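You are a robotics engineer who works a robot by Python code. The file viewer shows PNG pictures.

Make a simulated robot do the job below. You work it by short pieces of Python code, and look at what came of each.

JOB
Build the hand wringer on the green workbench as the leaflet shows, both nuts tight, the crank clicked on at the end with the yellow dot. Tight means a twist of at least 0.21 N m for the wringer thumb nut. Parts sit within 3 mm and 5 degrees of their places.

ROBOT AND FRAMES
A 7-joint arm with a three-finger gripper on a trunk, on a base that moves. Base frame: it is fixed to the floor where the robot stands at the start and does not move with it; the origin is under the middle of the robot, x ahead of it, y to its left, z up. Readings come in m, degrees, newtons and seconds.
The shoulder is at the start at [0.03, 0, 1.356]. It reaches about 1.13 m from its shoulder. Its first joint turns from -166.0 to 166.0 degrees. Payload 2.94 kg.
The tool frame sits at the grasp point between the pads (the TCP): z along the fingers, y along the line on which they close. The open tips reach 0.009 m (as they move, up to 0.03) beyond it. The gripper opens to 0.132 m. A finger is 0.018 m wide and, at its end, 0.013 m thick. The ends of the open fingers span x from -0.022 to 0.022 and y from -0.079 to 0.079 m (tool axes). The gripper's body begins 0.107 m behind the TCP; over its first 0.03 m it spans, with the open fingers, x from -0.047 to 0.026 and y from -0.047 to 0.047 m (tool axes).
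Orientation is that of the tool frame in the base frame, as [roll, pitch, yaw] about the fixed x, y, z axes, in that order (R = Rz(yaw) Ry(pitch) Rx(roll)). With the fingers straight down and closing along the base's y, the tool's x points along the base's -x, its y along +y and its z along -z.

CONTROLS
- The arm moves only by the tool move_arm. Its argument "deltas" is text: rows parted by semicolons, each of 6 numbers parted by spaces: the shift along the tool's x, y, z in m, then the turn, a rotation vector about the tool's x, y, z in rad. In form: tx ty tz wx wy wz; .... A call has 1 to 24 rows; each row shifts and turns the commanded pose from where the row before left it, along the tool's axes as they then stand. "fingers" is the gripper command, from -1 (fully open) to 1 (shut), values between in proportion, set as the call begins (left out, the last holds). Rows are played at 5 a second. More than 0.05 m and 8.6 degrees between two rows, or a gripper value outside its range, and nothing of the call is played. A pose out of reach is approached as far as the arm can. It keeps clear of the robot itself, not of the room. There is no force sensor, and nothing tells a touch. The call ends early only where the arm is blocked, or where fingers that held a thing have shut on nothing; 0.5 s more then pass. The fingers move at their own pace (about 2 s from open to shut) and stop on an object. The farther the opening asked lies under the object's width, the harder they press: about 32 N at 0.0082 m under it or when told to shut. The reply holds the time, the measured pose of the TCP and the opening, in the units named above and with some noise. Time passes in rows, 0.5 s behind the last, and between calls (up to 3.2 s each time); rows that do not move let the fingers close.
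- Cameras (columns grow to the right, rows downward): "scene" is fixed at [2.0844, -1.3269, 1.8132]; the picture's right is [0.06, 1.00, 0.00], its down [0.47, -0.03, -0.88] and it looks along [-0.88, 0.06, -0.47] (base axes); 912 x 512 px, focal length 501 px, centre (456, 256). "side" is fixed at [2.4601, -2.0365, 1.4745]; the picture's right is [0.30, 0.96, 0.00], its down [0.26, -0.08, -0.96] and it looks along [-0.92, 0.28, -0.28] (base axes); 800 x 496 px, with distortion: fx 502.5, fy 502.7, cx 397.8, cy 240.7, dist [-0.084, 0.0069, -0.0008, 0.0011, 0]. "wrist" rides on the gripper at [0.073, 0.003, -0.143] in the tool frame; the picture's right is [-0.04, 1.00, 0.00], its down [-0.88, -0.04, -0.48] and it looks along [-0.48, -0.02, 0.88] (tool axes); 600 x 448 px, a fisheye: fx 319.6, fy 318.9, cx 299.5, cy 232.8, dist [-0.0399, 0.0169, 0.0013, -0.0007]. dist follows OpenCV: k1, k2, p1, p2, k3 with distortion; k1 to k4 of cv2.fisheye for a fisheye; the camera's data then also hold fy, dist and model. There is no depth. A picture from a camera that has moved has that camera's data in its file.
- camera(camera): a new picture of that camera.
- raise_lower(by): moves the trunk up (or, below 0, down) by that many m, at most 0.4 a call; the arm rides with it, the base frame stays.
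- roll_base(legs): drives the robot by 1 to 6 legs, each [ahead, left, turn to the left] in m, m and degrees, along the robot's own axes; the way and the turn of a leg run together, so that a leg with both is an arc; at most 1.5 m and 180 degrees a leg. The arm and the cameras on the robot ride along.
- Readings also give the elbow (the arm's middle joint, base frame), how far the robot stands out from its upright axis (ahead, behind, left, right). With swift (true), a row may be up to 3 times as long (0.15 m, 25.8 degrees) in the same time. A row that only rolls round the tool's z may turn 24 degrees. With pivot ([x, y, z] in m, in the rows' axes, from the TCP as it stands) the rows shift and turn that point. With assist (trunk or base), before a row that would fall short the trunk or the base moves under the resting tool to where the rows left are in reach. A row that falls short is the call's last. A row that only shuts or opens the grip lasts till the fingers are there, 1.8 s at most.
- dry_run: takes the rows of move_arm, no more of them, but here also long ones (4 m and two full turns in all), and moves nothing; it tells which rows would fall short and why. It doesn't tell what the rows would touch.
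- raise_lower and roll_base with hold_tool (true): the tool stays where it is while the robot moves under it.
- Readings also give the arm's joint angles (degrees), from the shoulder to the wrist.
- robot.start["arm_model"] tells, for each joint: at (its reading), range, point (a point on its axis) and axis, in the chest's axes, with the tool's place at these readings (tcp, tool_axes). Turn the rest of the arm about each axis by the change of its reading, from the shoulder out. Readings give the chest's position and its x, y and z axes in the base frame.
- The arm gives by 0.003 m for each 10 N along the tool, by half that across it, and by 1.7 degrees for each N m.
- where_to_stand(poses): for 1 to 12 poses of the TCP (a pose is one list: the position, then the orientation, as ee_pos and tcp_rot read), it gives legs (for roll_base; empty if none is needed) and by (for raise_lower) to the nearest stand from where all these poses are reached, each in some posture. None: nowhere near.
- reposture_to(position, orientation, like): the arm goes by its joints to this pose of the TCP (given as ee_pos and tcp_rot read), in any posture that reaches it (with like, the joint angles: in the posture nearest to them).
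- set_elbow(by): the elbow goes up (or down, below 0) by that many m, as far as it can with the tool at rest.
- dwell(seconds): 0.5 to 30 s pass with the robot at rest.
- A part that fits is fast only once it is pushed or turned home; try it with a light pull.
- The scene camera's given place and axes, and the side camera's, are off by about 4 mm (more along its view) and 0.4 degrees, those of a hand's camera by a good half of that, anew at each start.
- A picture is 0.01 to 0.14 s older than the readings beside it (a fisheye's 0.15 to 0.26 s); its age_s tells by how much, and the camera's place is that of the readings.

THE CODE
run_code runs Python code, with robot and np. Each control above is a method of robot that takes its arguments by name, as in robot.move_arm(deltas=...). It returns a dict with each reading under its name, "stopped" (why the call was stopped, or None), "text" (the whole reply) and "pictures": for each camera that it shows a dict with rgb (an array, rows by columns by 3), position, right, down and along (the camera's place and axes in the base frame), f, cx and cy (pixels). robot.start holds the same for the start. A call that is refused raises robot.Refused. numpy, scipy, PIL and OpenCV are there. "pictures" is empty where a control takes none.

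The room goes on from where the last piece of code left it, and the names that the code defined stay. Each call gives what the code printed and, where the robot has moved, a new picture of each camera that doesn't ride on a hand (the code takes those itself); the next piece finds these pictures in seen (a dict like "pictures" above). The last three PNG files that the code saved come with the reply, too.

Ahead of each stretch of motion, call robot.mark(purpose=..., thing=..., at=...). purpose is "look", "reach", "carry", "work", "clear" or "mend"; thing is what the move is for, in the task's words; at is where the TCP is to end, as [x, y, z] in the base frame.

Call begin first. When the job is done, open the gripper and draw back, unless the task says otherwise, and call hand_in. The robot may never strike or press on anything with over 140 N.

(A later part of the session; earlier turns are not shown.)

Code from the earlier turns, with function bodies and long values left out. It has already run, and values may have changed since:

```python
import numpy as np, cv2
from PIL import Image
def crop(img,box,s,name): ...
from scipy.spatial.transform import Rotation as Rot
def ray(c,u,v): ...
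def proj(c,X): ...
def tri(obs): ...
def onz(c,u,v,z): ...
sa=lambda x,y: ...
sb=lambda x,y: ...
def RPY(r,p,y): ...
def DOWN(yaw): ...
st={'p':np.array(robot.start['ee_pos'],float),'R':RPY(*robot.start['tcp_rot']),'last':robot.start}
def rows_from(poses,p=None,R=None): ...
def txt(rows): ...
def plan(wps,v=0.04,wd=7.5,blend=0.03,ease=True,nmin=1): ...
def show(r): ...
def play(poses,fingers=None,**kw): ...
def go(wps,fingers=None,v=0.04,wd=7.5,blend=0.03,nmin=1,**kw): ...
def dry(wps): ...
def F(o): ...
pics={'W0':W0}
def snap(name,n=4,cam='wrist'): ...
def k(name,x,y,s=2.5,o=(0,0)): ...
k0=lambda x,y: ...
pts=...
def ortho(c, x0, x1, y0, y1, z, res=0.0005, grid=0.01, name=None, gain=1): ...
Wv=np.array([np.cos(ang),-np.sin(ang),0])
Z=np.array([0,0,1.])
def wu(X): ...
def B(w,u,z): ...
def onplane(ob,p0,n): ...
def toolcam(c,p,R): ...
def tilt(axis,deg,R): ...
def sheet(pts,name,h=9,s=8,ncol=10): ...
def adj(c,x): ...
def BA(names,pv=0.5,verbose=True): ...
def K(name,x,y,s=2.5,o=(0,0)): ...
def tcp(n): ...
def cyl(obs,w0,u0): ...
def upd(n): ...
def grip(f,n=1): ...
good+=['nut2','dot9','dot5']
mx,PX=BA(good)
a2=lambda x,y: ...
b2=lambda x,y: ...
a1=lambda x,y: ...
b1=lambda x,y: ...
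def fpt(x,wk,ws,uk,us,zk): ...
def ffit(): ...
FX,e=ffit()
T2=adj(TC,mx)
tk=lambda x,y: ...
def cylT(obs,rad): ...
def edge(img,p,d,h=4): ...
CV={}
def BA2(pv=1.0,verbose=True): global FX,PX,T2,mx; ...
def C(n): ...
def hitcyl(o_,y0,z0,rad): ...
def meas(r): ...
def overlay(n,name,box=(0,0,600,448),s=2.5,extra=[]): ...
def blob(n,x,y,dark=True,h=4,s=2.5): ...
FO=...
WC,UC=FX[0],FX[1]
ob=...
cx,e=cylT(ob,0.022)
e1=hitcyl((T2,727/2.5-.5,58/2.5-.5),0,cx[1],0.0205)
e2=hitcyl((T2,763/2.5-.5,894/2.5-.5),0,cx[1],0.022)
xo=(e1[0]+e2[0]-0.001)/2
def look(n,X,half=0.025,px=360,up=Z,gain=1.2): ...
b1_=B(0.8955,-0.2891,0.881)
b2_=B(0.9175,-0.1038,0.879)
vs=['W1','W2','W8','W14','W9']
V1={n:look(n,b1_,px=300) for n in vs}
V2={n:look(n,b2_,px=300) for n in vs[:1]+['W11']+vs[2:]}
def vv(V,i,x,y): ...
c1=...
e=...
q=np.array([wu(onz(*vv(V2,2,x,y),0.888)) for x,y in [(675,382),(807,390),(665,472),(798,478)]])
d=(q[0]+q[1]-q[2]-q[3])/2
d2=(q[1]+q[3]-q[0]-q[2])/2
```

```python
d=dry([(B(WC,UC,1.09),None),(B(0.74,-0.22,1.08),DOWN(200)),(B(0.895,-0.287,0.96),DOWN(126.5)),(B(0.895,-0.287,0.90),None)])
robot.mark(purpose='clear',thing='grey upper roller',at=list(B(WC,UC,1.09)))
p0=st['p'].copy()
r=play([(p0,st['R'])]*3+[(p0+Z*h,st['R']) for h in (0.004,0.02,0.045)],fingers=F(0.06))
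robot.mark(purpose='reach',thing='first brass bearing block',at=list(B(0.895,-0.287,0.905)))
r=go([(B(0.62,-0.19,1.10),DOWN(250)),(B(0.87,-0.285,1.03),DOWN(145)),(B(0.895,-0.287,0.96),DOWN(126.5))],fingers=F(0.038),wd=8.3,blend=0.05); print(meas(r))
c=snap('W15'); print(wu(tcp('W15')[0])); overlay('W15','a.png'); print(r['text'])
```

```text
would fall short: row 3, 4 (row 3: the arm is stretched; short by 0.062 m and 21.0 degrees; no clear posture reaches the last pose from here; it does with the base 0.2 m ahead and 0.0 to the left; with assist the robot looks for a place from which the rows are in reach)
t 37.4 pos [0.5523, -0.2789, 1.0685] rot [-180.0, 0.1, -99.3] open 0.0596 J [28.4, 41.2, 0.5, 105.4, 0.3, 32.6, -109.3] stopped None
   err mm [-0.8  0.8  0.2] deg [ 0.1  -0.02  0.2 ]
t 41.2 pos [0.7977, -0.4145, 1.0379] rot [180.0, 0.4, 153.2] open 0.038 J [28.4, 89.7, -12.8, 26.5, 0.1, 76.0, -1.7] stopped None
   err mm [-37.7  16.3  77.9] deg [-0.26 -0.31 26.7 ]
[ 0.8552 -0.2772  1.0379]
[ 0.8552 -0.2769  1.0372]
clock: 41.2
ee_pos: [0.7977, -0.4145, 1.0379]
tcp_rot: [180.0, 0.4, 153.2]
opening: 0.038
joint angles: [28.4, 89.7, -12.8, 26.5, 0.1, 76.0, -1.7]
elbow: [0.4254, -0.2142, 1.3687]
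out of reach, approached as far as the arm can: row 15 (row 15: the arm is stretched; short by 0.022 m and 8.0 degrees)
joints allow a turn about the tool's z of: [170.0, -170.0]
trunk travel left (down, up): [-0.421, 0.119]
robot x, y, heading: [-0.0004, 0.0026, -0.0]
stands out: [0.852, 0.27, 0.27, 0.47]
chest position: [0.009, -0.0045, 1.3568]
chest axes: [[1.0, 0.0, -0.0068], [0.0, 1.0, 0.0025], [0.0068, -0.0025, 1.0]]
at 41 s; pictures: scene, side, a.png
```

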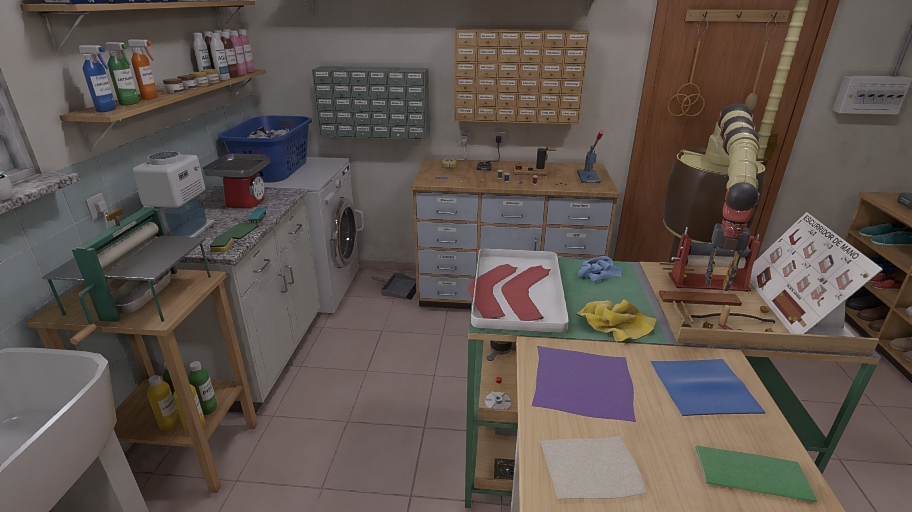

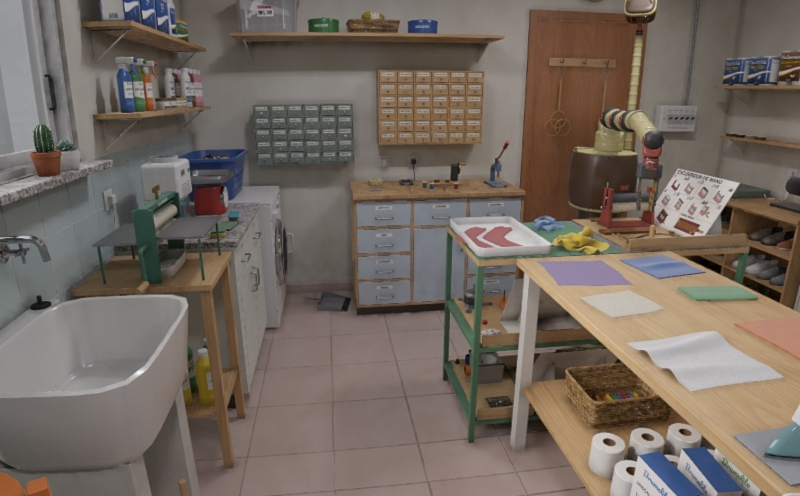

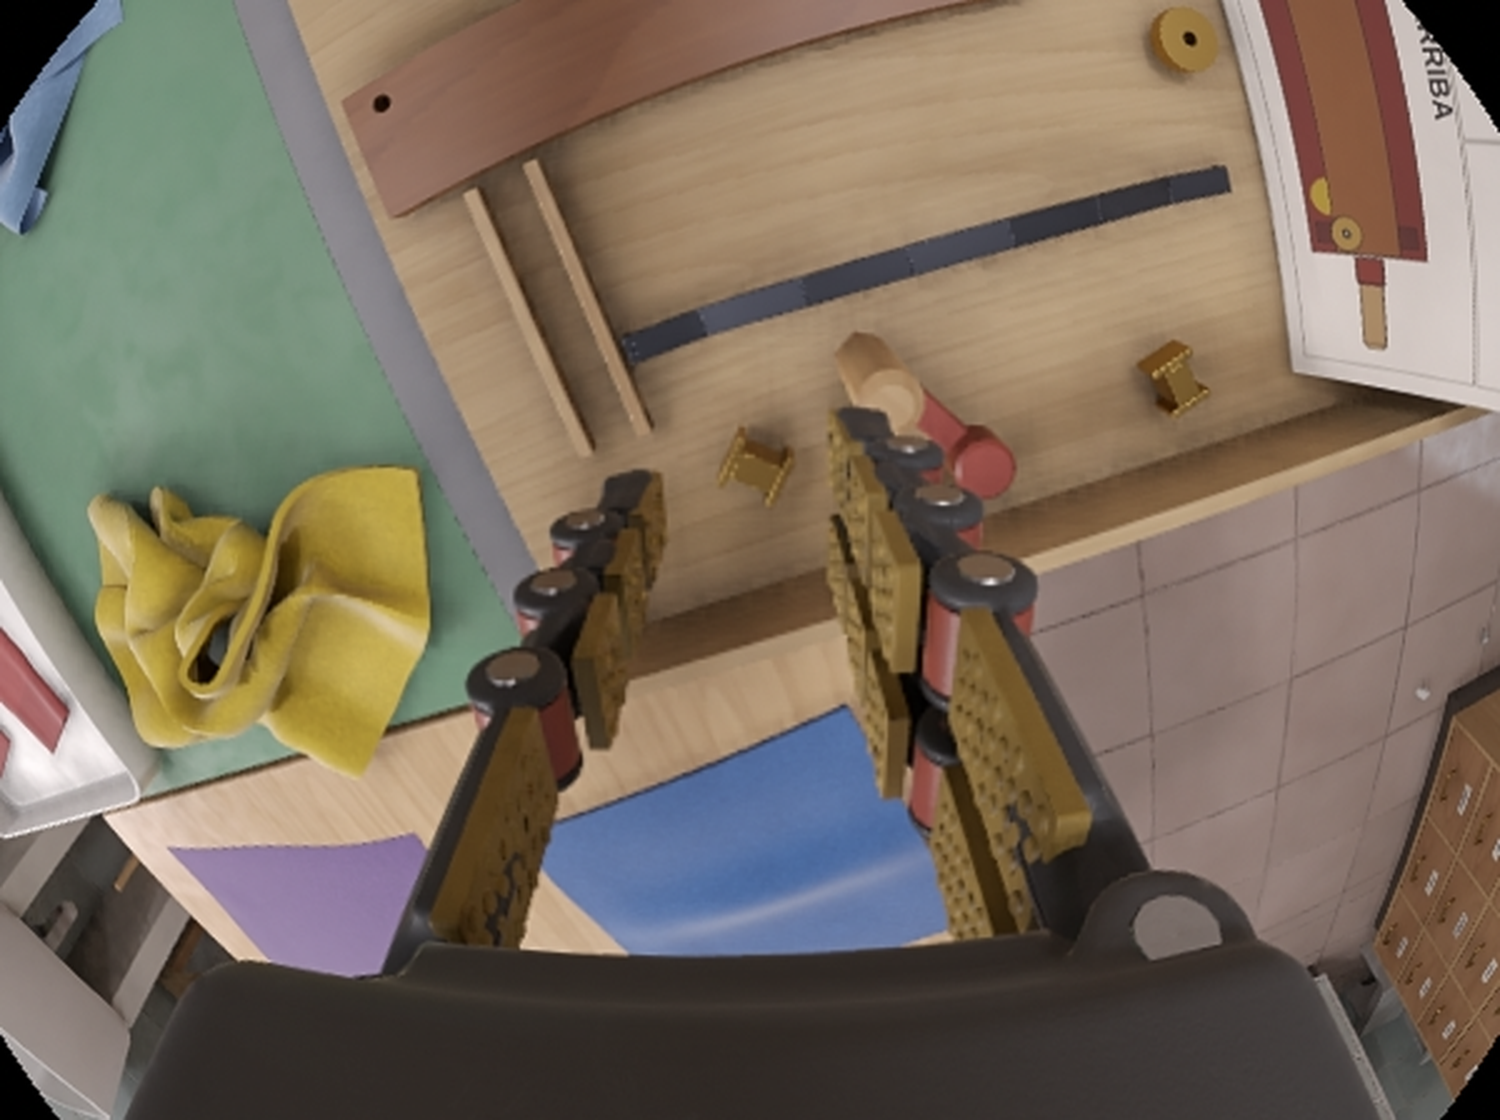

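```python
st['p']=np.array(r['ee_pos']); st['R']=RPY(*r['tcp_rot'])
def P6(p,R): return list(map(float,p))+list(map(float,R.as_euler('xyz',degrees=True)))
print(robot.where_to_stand(poses=[P6(B(0.895,-0.287,0.90),DOWN(126.5)),P6(B(0.915,-0.104,0.90),DOWN(279)),P6(B(0.905,-0.355,0.90),DOWN(170)),P6(B(WC,-0.066,1.1),DOWN(170)),P6(B(WC,-0.296,1.1),DOWN(170))])['text'])
print('mat edge',[wu(onz(*K('W11',x,y),0.855)) for x,y in [(884,50),(886,400),(858,940)]])
print('W0 edge',[wu(onz(C('W0'),x,y,0.855)) for x,y in [(100,189),(200,196),(300,206),(400,218)]])
print('W0 lower',[wu(onplane((C('W0'),x,y),B(0.425,0,0),Wv)) for x,y in [(200,192),(153,117),(437,147),(300,125)]])
print('base rim',[wu(onz(C('W0'),x,y,0.1)) for x,y in [(420,104),(349,30)]])
pts['barholeL'].append(blob('W15',382,103,h=5)); pts['nut1'].append(blob('W15',1190,39)); pts['nutpic2'].append(k('W15',1347,233)); pts['leafBR'].append(k('W15',1293,372)); pts['hub'].append(k('W15',985,467)); pts['cranktop'].append(k('W15',890,401))
pts['barholeR']+=[blob('W13',485,445),blob('W14',426,513,h=5)]; pts['nut1']+=[blob('W13',443,579),blob('W14',386,667)]; pts['nut2']+=[blob('W13',170,124),blob('W14',59,122)]
pts['nutpic2']+=[k('W13',325,666),k('W14',261,760)]; pts['leafBR']+=[k('W13',256,618),k('W14',188,696)]; pts['hub']+=[k('W13',181,386),k('W14',82,434)]; pts['cranktop']+=[k('W13',186,334),k('W14',64,383)]
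FO+=[(k('W13',612,36),'a',1,'o',-1,'t'),(k('W13',835,23),'a',-1,'o',-1,'t'),(k('W13',801,30),'p',-1,'m',-1,'p')]
BA2()
nm=lambda c:[n for n,q in pics.items() if q is c][0]
for n in good:
    for c,u,v in pts[n]:
        e=proj(CV[nm(c)],PX[n])-[u,v]
        if np.abs(e).max()>0.7: print('res',n,nm(c),e.round(1))
```

```text
legs: [[0.075, -0.3, 0.0]]
by: -0.1
mat edge [array([ 0.4305, -0.3859,  0.855 ]), array([ 0.4312, -0.2683,  0.855 ]), array([0.4297, 0.022 , 0.855 ])]
W0 edge [array([ 0.4388, -0.7684,  0.855 ]), array([ 0.4364, -0.5693,  0.855 ]), array([ 0.436 , -0.4059,  0.855 ]), array([ 0.4356, -0.2365,  0.855 ])]
W0 lower [array([ 0.425 , -0.5662,  0.8657]), array([ 0.425 , -0.9995,  0.1144]), array([0.425 , 0.2001, 0.0342]), array([ 0.425 , -0.404 ,  0.0847])]
base rim [array([0.2552, 0.0519, 0.1   ]), array([ 0.0208, -0.2724,  0.1   ])]
mount [0.48 2.28 0.37] [0.023 0.145 0.055] sd [0.32 1.06 1.89] [0.069 0.081 0.094] fing [ 0.0047 -0.0722  0.0267  0.0003] rms 0.93 max 4.7
{'w': 0.5907, 'u': -0.1815, 'yaw': -0.0005, 'a': 0.0286, 'c': 0.0096, 's': 0.0065, 'p': 0.0176, 'i': 0.1073, 'o': 0.1228, 'top': 1.0564, 'bot': 0.9589, 'stud': 1.085} [0.4 0.5 1.9 0.1 0.1 0.2 0.2 0.2 0.2 2.1 2.  2.1]
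W0 [ 0.4 -0.6  0.3  0.4 -0.8 -0.5]
W1 [-0.2 -1.3 -0.3 -0.8 -1.8  1.1]
W11 [ 0.6  0.2  0.1 -1.  -2.4 -0.5]
W13 [-1.2 -0.6  1.3  0.   3.1  1.2]
W14 [ 0.2  1.  -2.8 -0.2 -0.5 -1.5]
W15 [ 0.5  0.3  0.5 -1.4 -0.7  1.4]
W2 [-0.5  0.5  0.3  1.1  1.4  0.1]
W3 [-0.5  0.6  0.2  0.2  1.4 -1.5]
W4 [ 0.  -0.2 -0.3 -1.   1.3 -0.9]
W6 [ 0.5 -0.  -0.9  0.4  0.3 -2.3]
W7 [ 0.2 -0.8 -0.3  3.2  0.9  4.4]
W8 [-0.6 -0.9  1.   0.8  0.1  1.2]
W9 [ 0.1  0.7 -1.3 -2.  -7.8 -3. ]
dot [ 0.5606 -0.2669  0.882 ]
barholeR [ 0.7294 -0.1377  0.8828]
barholeL [ 0.6966 -0.3684  0.882 ]
studL [ 0.5731 -0.2966  1.0849]
nut1 [ 0.7704 -0.06    0.8842]
cranktop [ 0.8668 -0.2327  0.9395]
hub [ 0.9224 -0.1988  0.8878]
baseLL [ 0.54   -0.312   0.8783]
baseLH [ 0.643  -0.3119  0.8769]
baseRL [ 0.5402 -0.0507  0.8799]
leafBR [ 0.9279 -0.0317  0.8736]
boardc [ 0.4415 -0.3962  0.8674]
prLa [ 0.6194 -0.3042  1.0546]
prLb [ 0.6192 -0.2889  1.0548]
6 [0.6232 0.06   1.0252]
5 [0.5222 0.0616 1.0254]
1 [0.5211 0.1046 1.1021]
nutpic [ 0.7351 -0.0014  0.9216]
dot1 [0.5775 0.0702 1.0421]
prRb [ 0.5626 -0.0743  1.0559]
baseRH [ 0.6429 -0.051   0.879 ]
nut2 [ 0.9027 -0.355   0.8859]
dot9 [ 0.6289 -0.0177  0.8867]
dot5 [0.5771 0.0264 0.9648]
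nutpic2 [ 0.8595 -0.0132  0.9047]
res barholeL W1 [0.3 1. ]
res nut1 W0 [-0.2  1.4]
res nut1 W11 [ 0.7 -0. ]
res hub W3 [-0.7  0.1]
res baseRL W1 [0.9 0. ]
res dot1 W7 [-0.2  0.8]
at 41 s; pictures: scene, side
```

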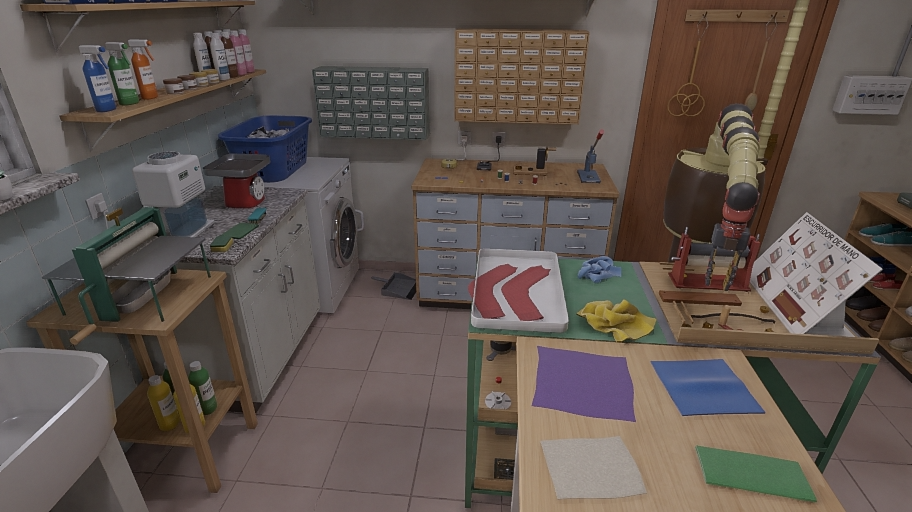

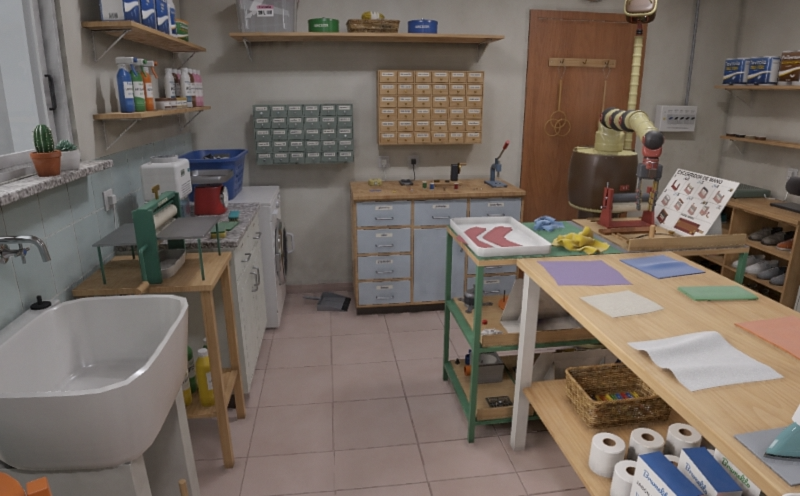

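```python
robot.mark(purpose='reach',thing='first brass bearing block',at=list(B(0.895,-0.287,0.905)))
r=robot.roll_base(legs=[[0.062,-0.30,0.0]],hold_tool=True); print(r['text'])
c=snap('W16'); p,R=tcp('W16'); print(wu(p),R.as_euler('xyz',degrees=True))
st['p']=(p+np.array(r['ee_pos']))/2; st['R']=Rot.concatenate([R,RPY(*r['tcp_rot'])]).mean()
overlay('W16','a.png',extra=list(PX.values()))
```

```text
clock: 48.2
ee_pos: [0.7927, -0.4125, 1.0391]
tcp_rot: [-180.0, 0.3, 153.0]
opening: 0.038
joint angles: [9.0, 53.2, 1.6, 81.6, 0.0, 43.0, 17.7]
elbow: [0.4717, -0.3614, 1.584]
trunk travel left (down, up): [-0.418, 0.122]
robot x, y, heading: [0.0615, -0.3032, -0.2]
stands out: [0.788, 0.27, 0.27, 0.27]
chest position: [0.0711, -0.2998, 1.3525]
chest axes: [[1.0, -0.0041, -0.0065], [0.0041, 1.0, 0.0], [0.0065, 0.0, 1.0]]
[ 0.8491 -0.2783  1.038 ] [1.79893571e+02 1.54142701e-01 1.52964134e+02]
at 48 s; pictures: scene, side, a.png
```

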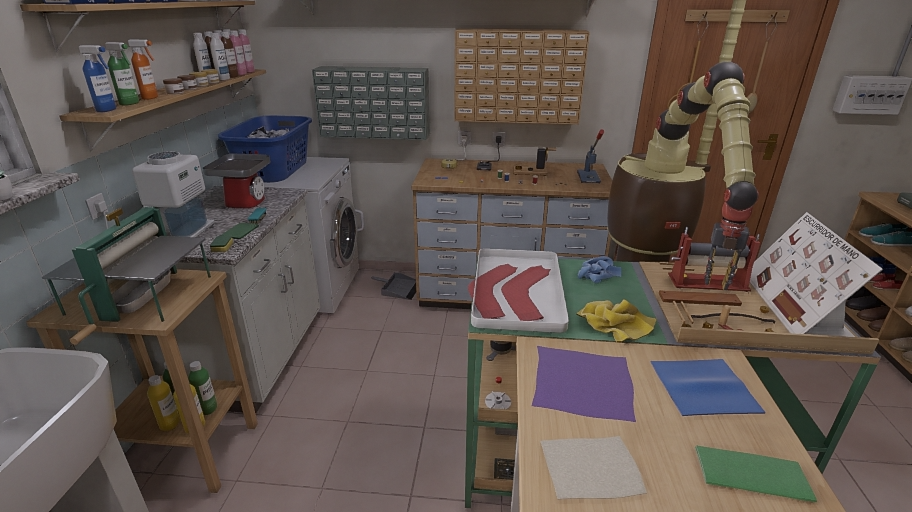

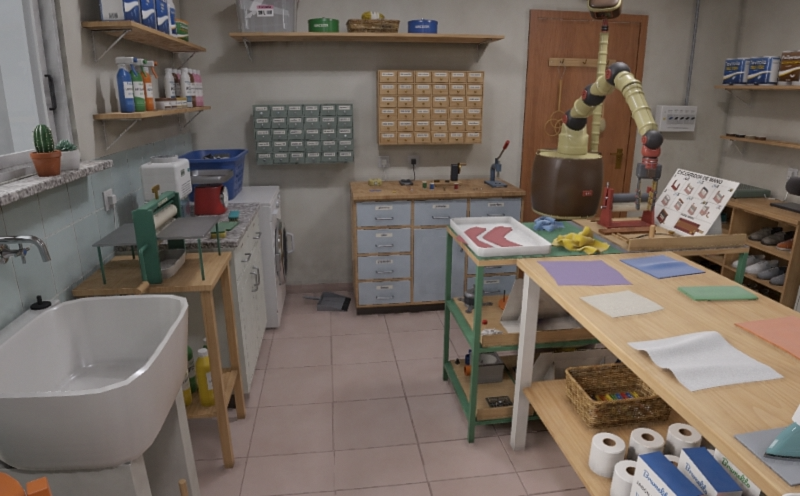

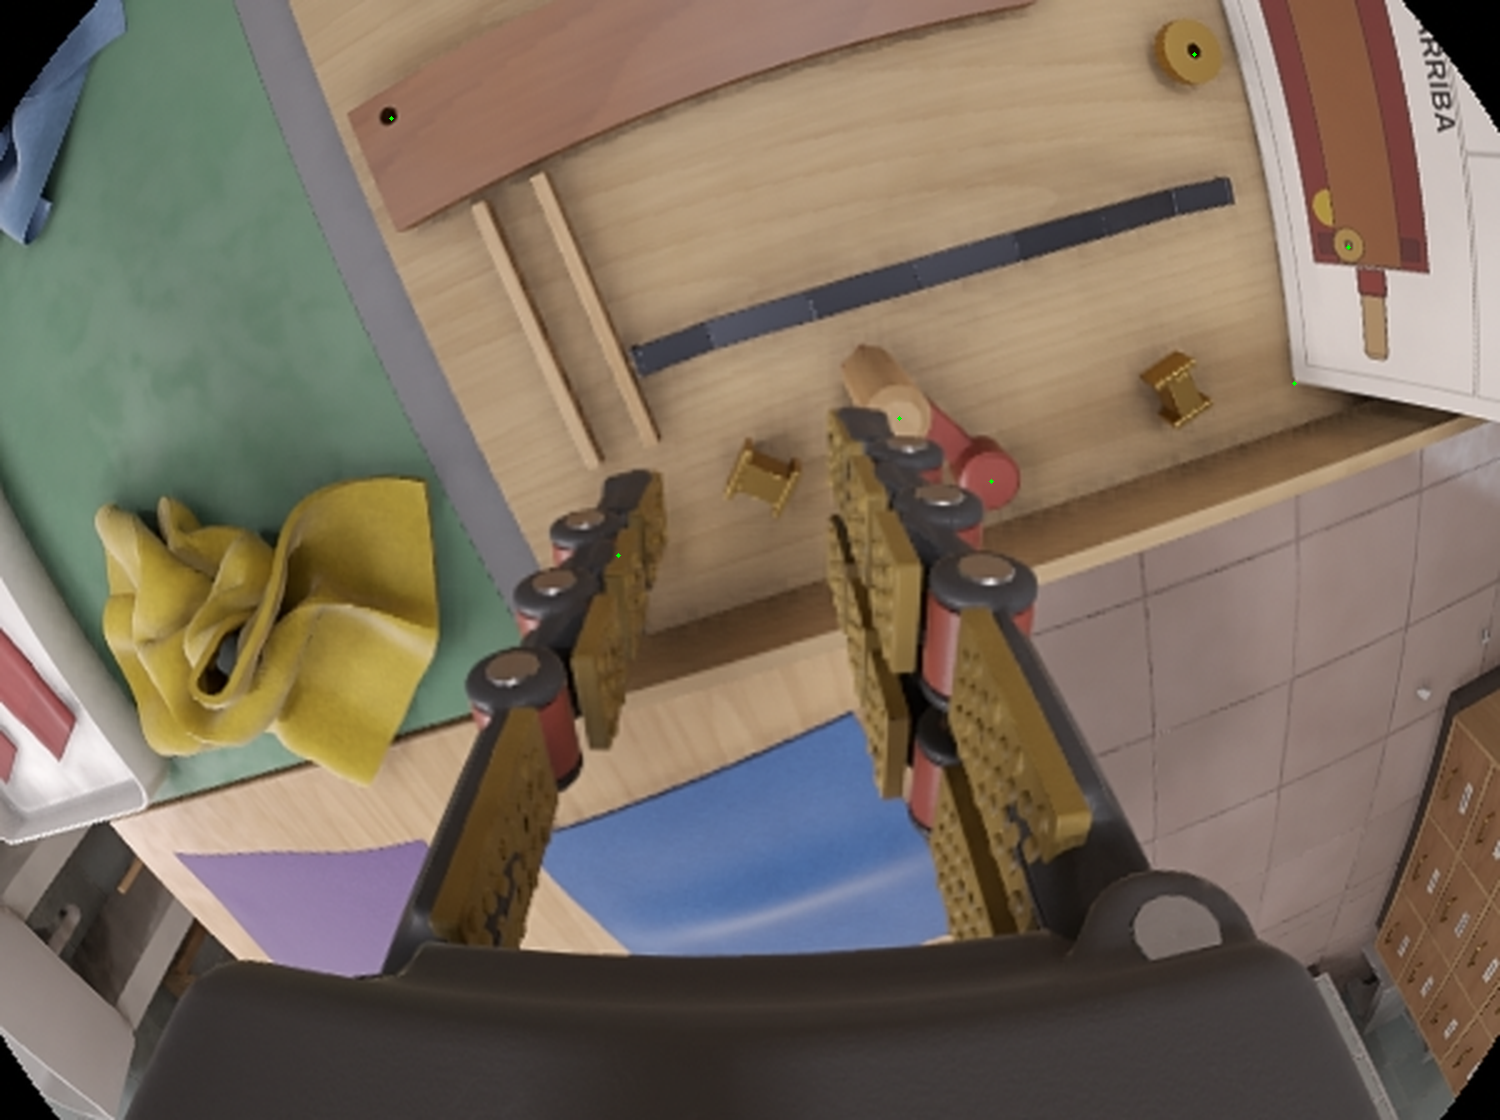

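```python
def play(poses,fingers=None,**kw):
    r=None
    for i in range(0,len(poses),24):
        ch=poses[i:i+24]; a=dict(deltas=txt(rows_from(ch)),**kw)
        d=robot.dry_run(deltas=a['deltas'])
        if 'every row' not in d['text']: raise RuntimeError(d['text'])
        if fingers is not None and i==0: a['fingers']=fingers
        r=robot.move_arm(**a); st['last']=r; st['p'],st['R']=ch[-1]
        e=np.array(r['ee_pos'])-st['p']; er=np.degrees((RPY(*r['tcp_rot'])*st['R'].inv()).as_rotvec())
        print('t',r['clock'],'wuz',meas(r),'err',(wu(e)*1000).round(1),'deg',wu(er).round(2),'open',r['opening'],'J',r['joint angles'])
        if r['stopped'] or 'out of reach' in r['text']:
            print(r['text']); st['p']=np.array(r['ee_pos']); st['R']=RPY(*r['tcp_rot']); raise RuntimeError('stopped')
    return r
q=np.array([wu(onz(*K('W15',x,y),0.888)) for x,y in [(742,437),(720,483),(793,457),(770,503)]]); print(q,q.mean(0)); d=(q[2]+q[3]-q[0]-q[1])/2; d2=(q[1]+q[3]-q[0]-q[2])/2; print(np.degrees(np.arctan2(d[1],d[0])),np.degrees(np.arctan2(d2[1],d2[0]))+90)
r=go([(B(0.893,-0.287,0.985),DOWN(127)),(B(0.8945,-0.287,0.945),DOWN(126.5))],v=0.03)
c=snap('W17'); print(wu(tcp('W17')[0])); overlay('W17','a.png',extra=list(PX.values()))
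crop(c['rgb'],(260,150,340,230),12,'b.png')
```

```text
[[ 0.8785 -0.287   0.888 ]
 [ 0.8936 -0.3018  0.888 ]
 [ 0.893  -0.2712  0.888 ]
 [ 0.9084 -0.2861  0.888 ]] [ 0.893375 -0.286525  0.888   ]
47.07229844561886 45.76136089153027
t 50.5 wuz [ 0.8948 -0.2877  0.9446] err [ 0.3 -0.7 -0.4] deg [ 0. -0. -0.] open 0.038 J [9.9, 66.8, 1.4, 67.6, 0.1, 43.7, 43.2]
[ 0.8948 -0.2883  0.9444]
at 50 s; pictures: scene, side, a.png, b.png
```

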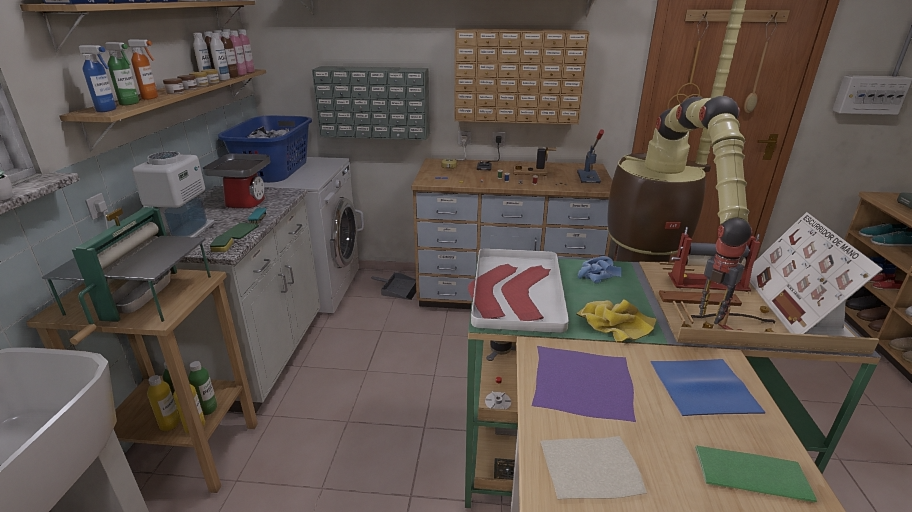

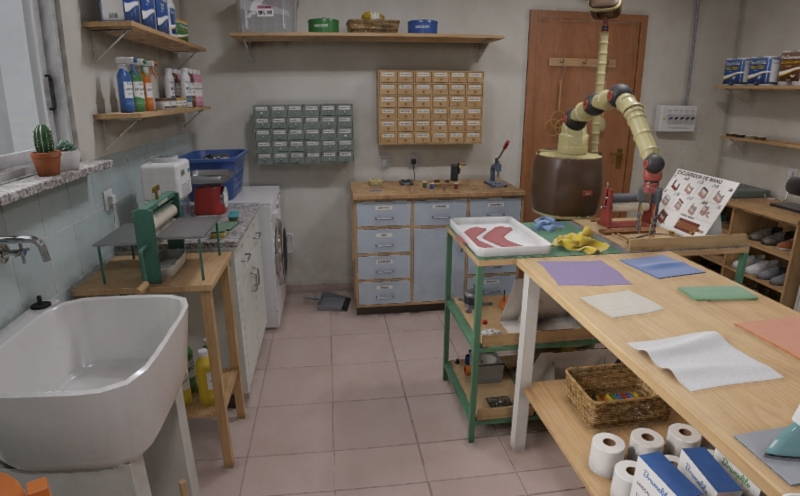

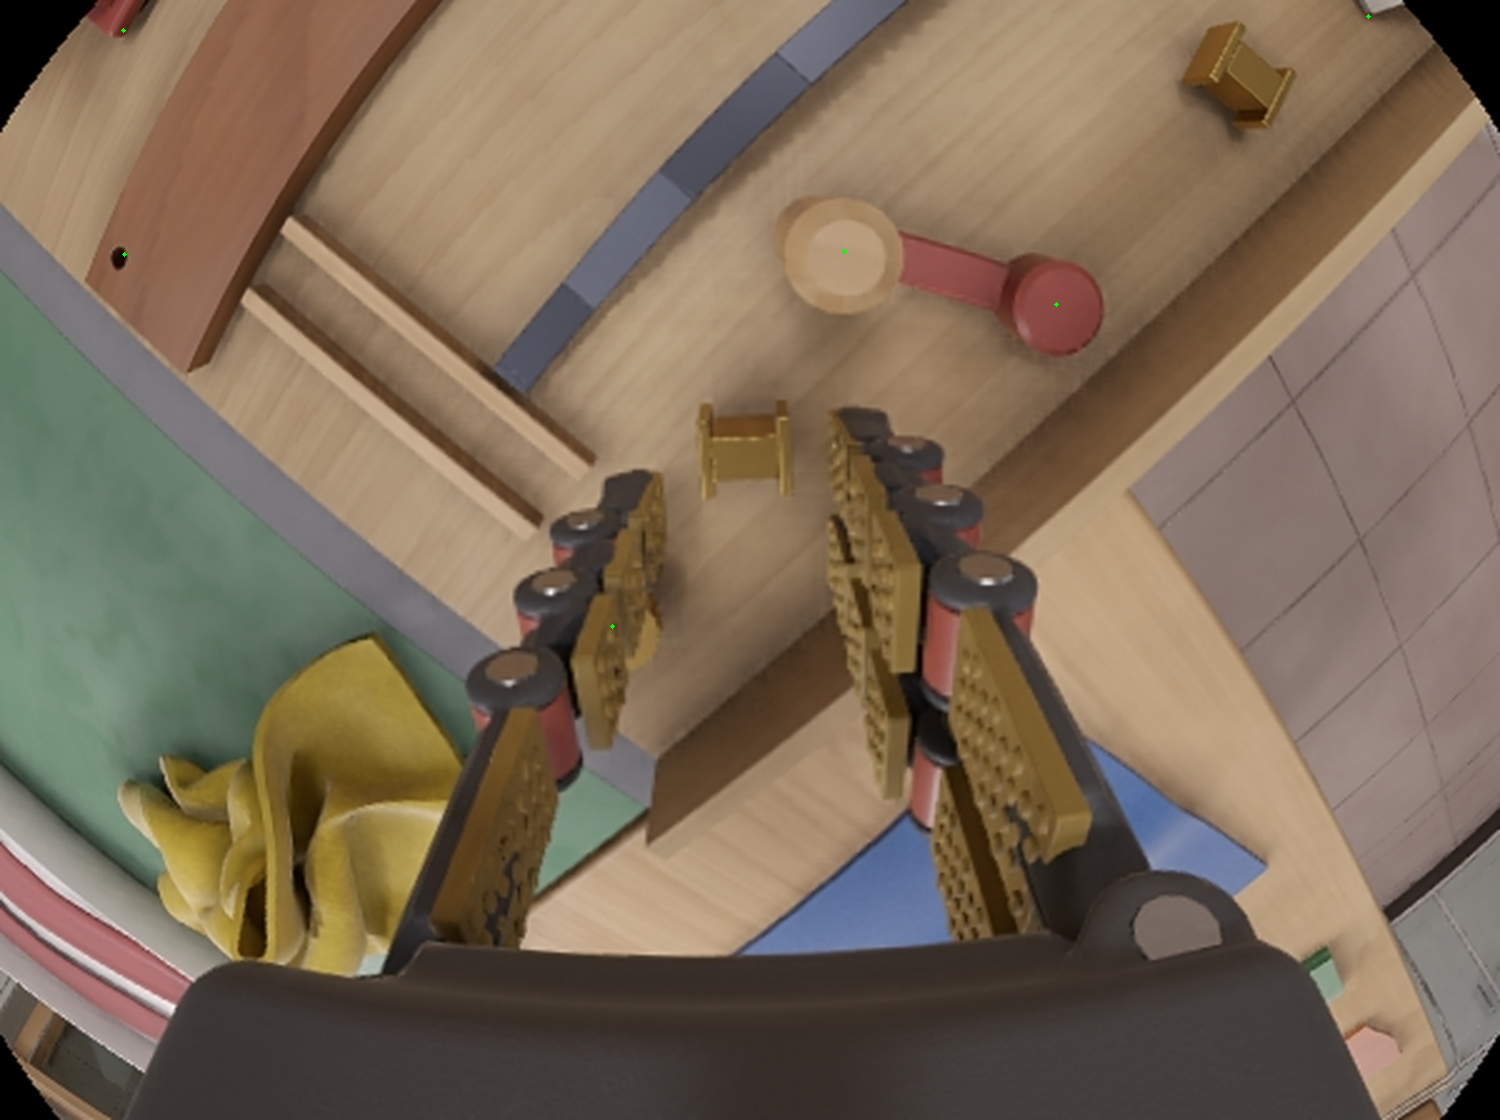

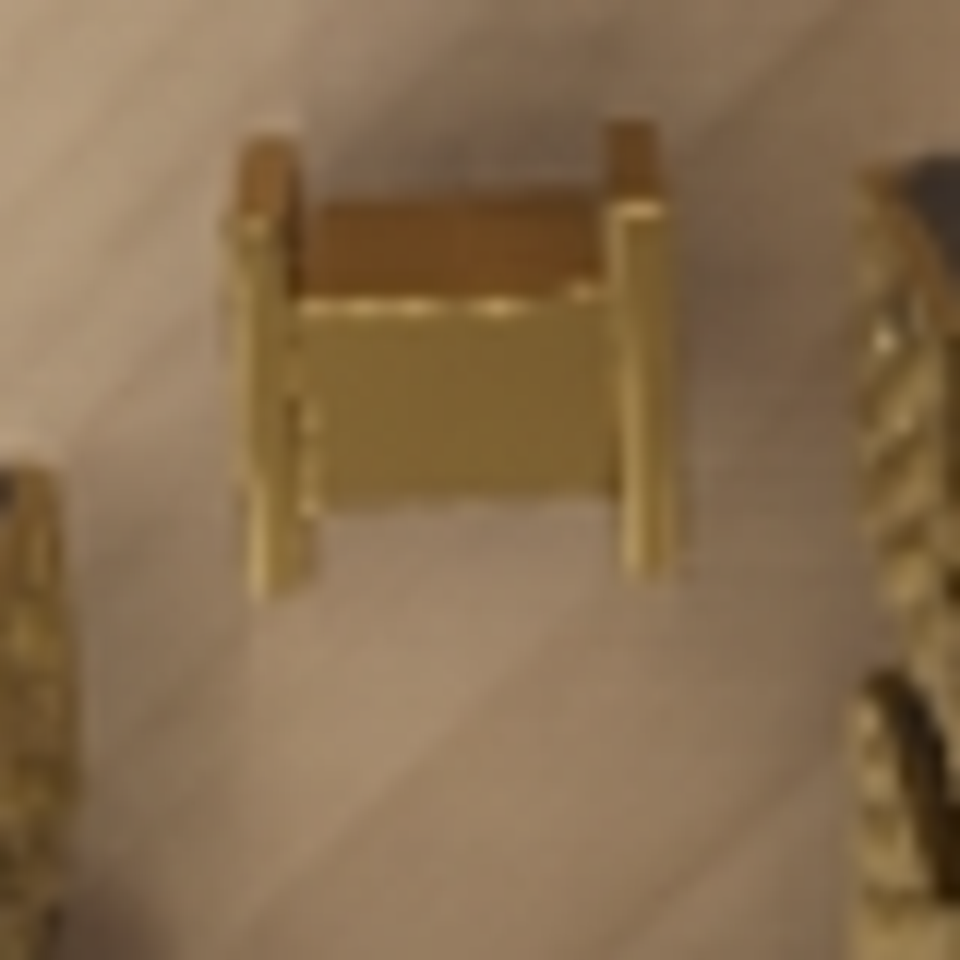

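```python
def unv(V,n,x,y,px=300,cam=None):
    vc=V[n]; o,d=ray(vc,x%px-.5,y%px-.5); uv=proj(cam,o+d*0.3); return (pics[n],*uv)
vs=['W1','W2','W8','W14','W9']; V1={n:look(n,b1_,px=300) for n in vs}
vs2=['W17','W15','W8','W14','W9']; V2={n:look(n,b2_,px=300) for n in vs2}; CVs={n:C(n) for n in set(vs+vs2)}
Image.fromarray(np.vstack([np.hstack([v['rgb'] for v in V1.values()]),np.hstack([v['rgb'] for v in V2.values()])])).save('a.png')
crop(pics['W15']['rgb'],(270,155,335,220),14,'b.png')
```

```text
at 50 s; pictures: a.png, b.png
```

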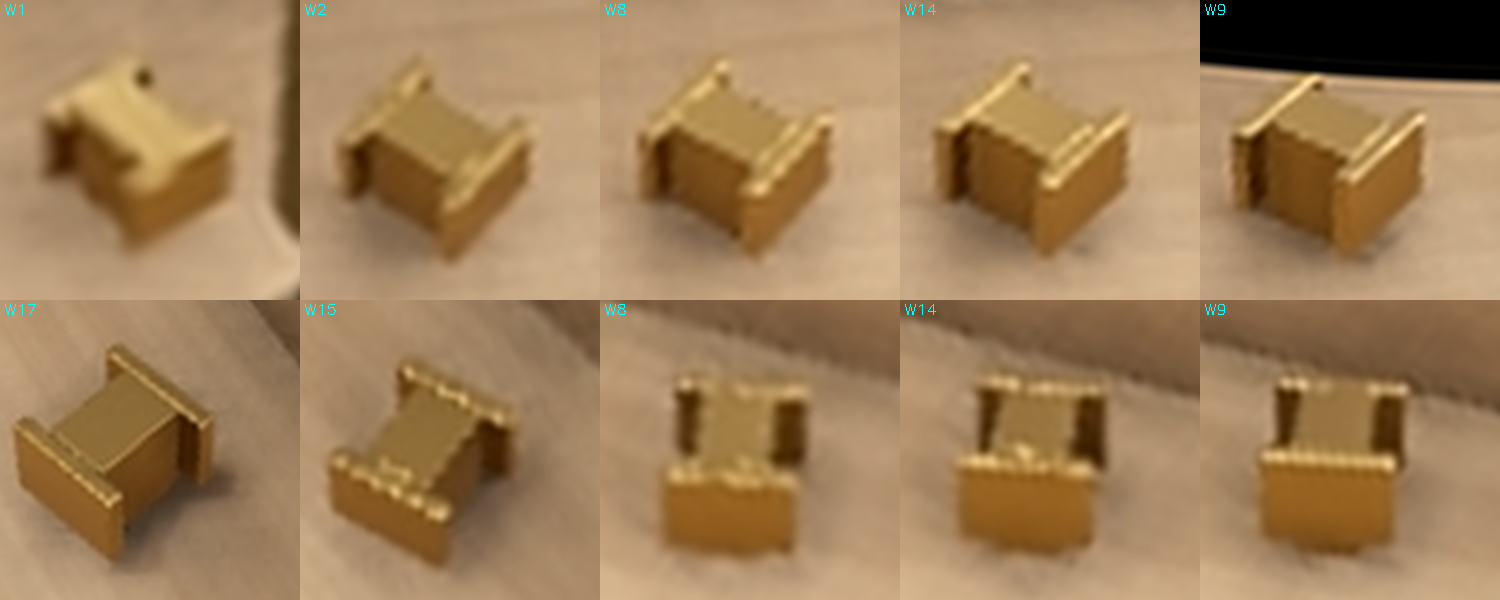

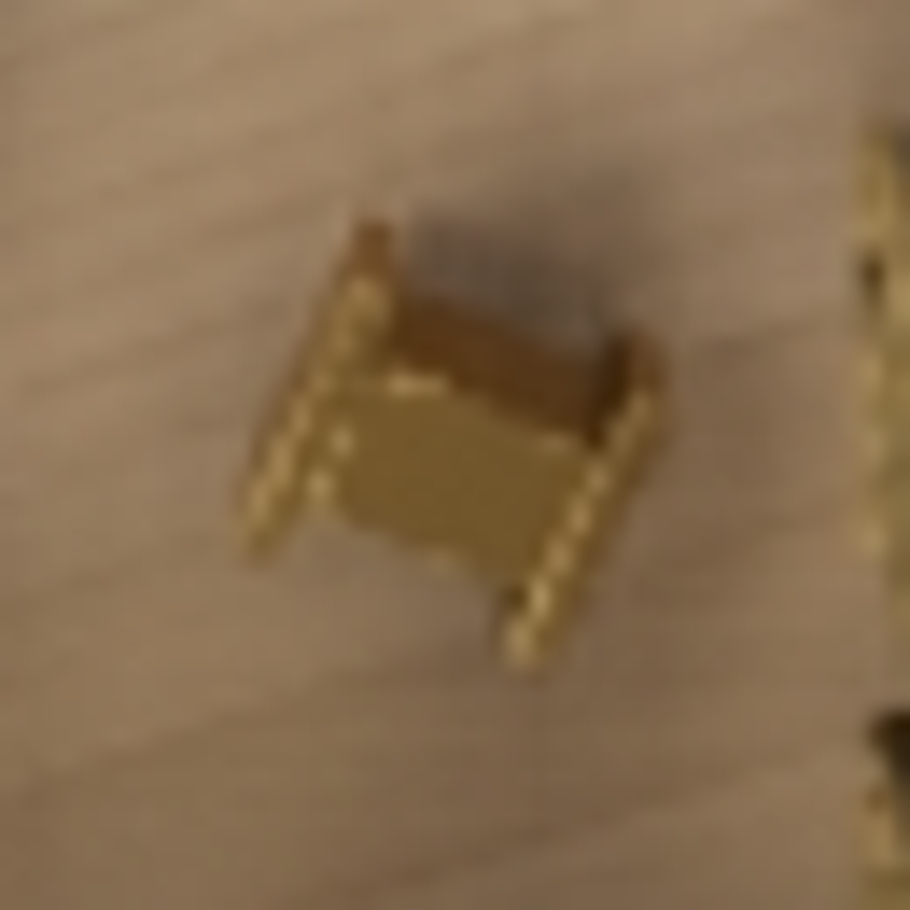

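```python
u1=lambda n,x,y:unv(V1,n,x,y,cam=CVs[n]); u2=lambda n,x,y:unv(V2,n,x,y,cam=CVs[n])
q17=lambda x,y:k('W17',x,y,12,(260,150)); q15=lambda x,y:k('W15',x,y,14,(270,155))
pts['b1A']=[q17(258,222),q15(372,280),u1('W8',753,193),u1('W14',1048,185),u1('W9',1346,181),u1('W2',450,203)]
pts['b1B']=[q17(281,596),q15(252,558),u1('W8',828,117),u1('W14',1124,114),u1('W9',1421,117),u1('W2',524,121)]
pts['b1C']=[q17(638,207),q15(650,395),u1('W8',645,137),u1('W14',942,128),u1('W9',1237,135),u1('W2',345,146)]
pts['b1D']=[q17(652,577),q15(525,672),u1('W8',724,63),u1('W14',1025,65),u1('W9',1319,78),u1('W2',421,61)]
pts['b2A']=[u2('W17',21,422),u2('W15',336,458),u2('W8',665,472),u2('W14',958,464),u2('W9',1260,458)]
pts['b2B']=[u2('W17',117,500),u2('W15',448,515),u2('W8',799,480),u2('W14',1096,470),u2('W9',1397,463)]
pts['b2C']=[u2('W17',114,349),u2('W15',403,365),u2('W8',676,383),u2('W14',978,384),u2('W9',1278,385)]
pts['b2D']=[u2('W17',207,422),u2('W15',513,418),u2('W8',808,391),u2('W14',1108,390),u2('W9',1408,390)]
good+=['b1A','b1B','b1C','b1D','b2A','b2B','b2C','b2D']
pts['barholeL'].append(blob('W17',119,258,h=6)); pts['hub'].append(k('W17',1058,307)); pts['cranktop'].append(k('W17',843,256))
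BA2(verbose=False)
def blk(p):
    q=np.array([wu(PX[p+a]) for a in 'ABCD']); d=(q[2]+q[3]-q[0]-q[1])/2; d2=(q[1]+q[3]-q[0]-q[2])/2
    print(q,q.mean(0),np.linalg.norm(d),np.linalg.norm(d2),np.degrees(np.arctan2(d[1],d[0])),np.degrees(np.arctan2(d2[1],d2[0]))+90); return q.mean(0)
B1=blk('b1'); B2=blk('b2')
def tcpv(n):
    c=C(n); A=np.array([c['right'],c['down'],c['along']]).T; T=np.array([T2['right'],T2['down'],T2['along']]).T
    R=Rot.from_matrix(A)*Rot.from_matrix(T).inv(); return c['position']-R.apply(T2['position']),R
print(wu(tcpv('W17')[0]),wu(tcp('W17')[0]))
for n in ['hub','cranktop','nut1','nut2','barholeL','barholeR']: print(n,wu(PX[n]))
def zat(ob,X):
    o,d=ray(C(nm(ob[0])),*ob[1:]); t=((X-o)[:2]@d[:2])/(d[:2]@d[:2]); return round((o+t*d)[2],4)
print('flange bottom',zat(u1('W9',1346,258),PX['b1A']),zat(u2('W17',117,560),PX['b2B']),zat(u2('W9',1393,544),PX['b2B']),'core',zat(u2('W9',1330,554),(PX['b2A']+PX['b2B'])/2))
for nm_,x,y,s in [('R1 tip a',831,411,.019),('R2 tip a',829,517,.019),('L tip a',660,473,-.019),('R outer',886,409,.031),('L outer',606,477,-.031)]:
    print(nm_,onplane((T2,x/2.5-.5,y/2.5-.5),np.array([0,s,0]),np.array([0,1.,0])).round(4))
for nm_,x,y,s in [('R1 tip a',831,411,.0215),('R2 tip a',829,517,-.0045),('L tip a',660,473,.0085),('R outer',865,408,.022),('L outer',630,472,.009)]:
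    print(nm_,onplane((T2,x/2.5-.5,y/2.5-.5),np.array([s,0,0]),np.array([1.,0,0])).round(4))
```

```text
mount [0.76 1.73 1.22] [0.045 0.068 0.065] sd [0.3  1.07 1.97] [0.063 0.074 0.085] fing [ 0.0059 -0.071   0.0281  0.0003] rms 0.95 max 5.7
{'w': 0.5907, 'u': -0.1818, 'yaw': -0.0011, 'a': 0.0286, 'c': 0.0096, 's': 0.0064, 'p': 0.0176, 'i': 0.1072, 'o': 0.1227, 'top': 1.0557, 'bot': 0.9584, 'stud': 1.0843} [0.4 0.4 1.7 0.1 0.1 0.2 0.2 0.2 0.2 2.2 2.1 2.2]
[[ 0.8782 -0.2871  0.8894]
 [ 0.8942 -0.3021  0.8886]
 [ 0.892  -0.2718  0.8903]
 [ 0.9086 -0.2871  0.8881]] [ 0.89325  -0.287025  0.8891  ] 0.020697161641152654 0.02230386737765445 47.05588878500472 47.09414319177538
[[ 0.8979 -0.0974  0.8884]
 [ 0.904  -0.1184  0.8894]
 [ 0.9176 -0.0913  0.8887]
 [ 0.9233 -0.1122  0.89  ]] [ 0.9107   -0.104825  0.889125] 0.02045177253931792 0.02179529765798119 17.504472726843648 15.728435955219354
[ 0.8948 -0.288   0.9419] [ 0.8948 -0.2883  0.9444]
hub [ 0.9213 -0.1995  0.8888]
cranktop [ 0.8666 -0.233   0.939 ]
nut1 [ 0.7701 -0.0607  0.8842]
nut2 [ 0.9024 -0.3554  0.8856]
barholeL [ 0.6966 -0.3685  0.8816]
barholeR [ 0.7292 -0.1383  0.8826]
flange bottom 0.8733 0.8723 0.8731 core 0.8701
R1 tip a [0.0234 0.019  0.0203]
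R2 tip a [-0.0044  0.019   0.0269]
L tip a [ 0.0096 -0.019   0.0236]
R outer [0.0234 0.031  0.021 ]
L outer [ 0.0101 -0.031   0.0217]
R1 tip a [0.0215 0.0196 0.0268]
R2 tip a [-0.0045  0.019   0.0273]
L tip a [ 0.0085 -0.0194  0.0267]
R outer [0.022  0.0272 0.0269]
L outer [ 0.009  -0.0264  0.0271]
at 50 s; pictures: none, as the robot has not moved
```

```python
WC,UC=FX[0],FX[1]; UM=(FX[7]+FX[8])/2
dl=B(*B1)+0.019*Z-tcpv('W17')[0]; print(wu(dl))
r=go([(st['p']+dl,DOWN(127.3))],v=0.016)
r=grip(1.0)
c=snap('W18'); crop(c['rgb'],(250,150,350,250),10,'b.png')
if 0.021<r['opening']<0.026:
    robot.mark(purpose='carry',thing='first brass bearing block',at=list(B(WC,UC-UM,1.06)))
    r=go([(st['p']+0.07*Z,None),(B(0.68,UC-UM,1.125),DOWN(168)),(B(WC,UC-UM,1.110),DOWN(170.5))],v=0.036,blend=0.04)
    c=snap('W19'); print(wu(tcp('W19')[0])); overlay('W19','a.png'); crop(c['rgb'],(250,110,350,250),8,'c.png')
```

```text
[-0.0015  0.001  -0.0338]
t 51.6 wuz [ 0.8927 -0.2863  0.9115] err [-0.3 -0.3  0.3] deg [-0.    0.14 -0.3 ] open 0.0377 J [9.9, 69.8, 2.1, 65.5, 0.1, 42.3, 42.7]
t 52.6 wuz [ 0.8925 -0.2865  0.9117] err [-0.4 -0.5  0.5] deg [ 0.06  0.21 -0.3 ] open 0.0241 J [9.9, 69.8, 2.1, 65.5, 0.1, 42.4, 42.7]
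t 56.2 wuz [ 0.5905 -0.2979  1.1093] err [-0.2 -1.2 -0.7] deg [-0.   0.3  0.1] open 0.0241 J [11.5, 18.2, 14.9, 120.9, 0.0, 25.9, -2.2]
[ 0.5901 -0.2973  1.11  ]
at 56 s; pictures: scene, side, b.png, a.png, c.png
```

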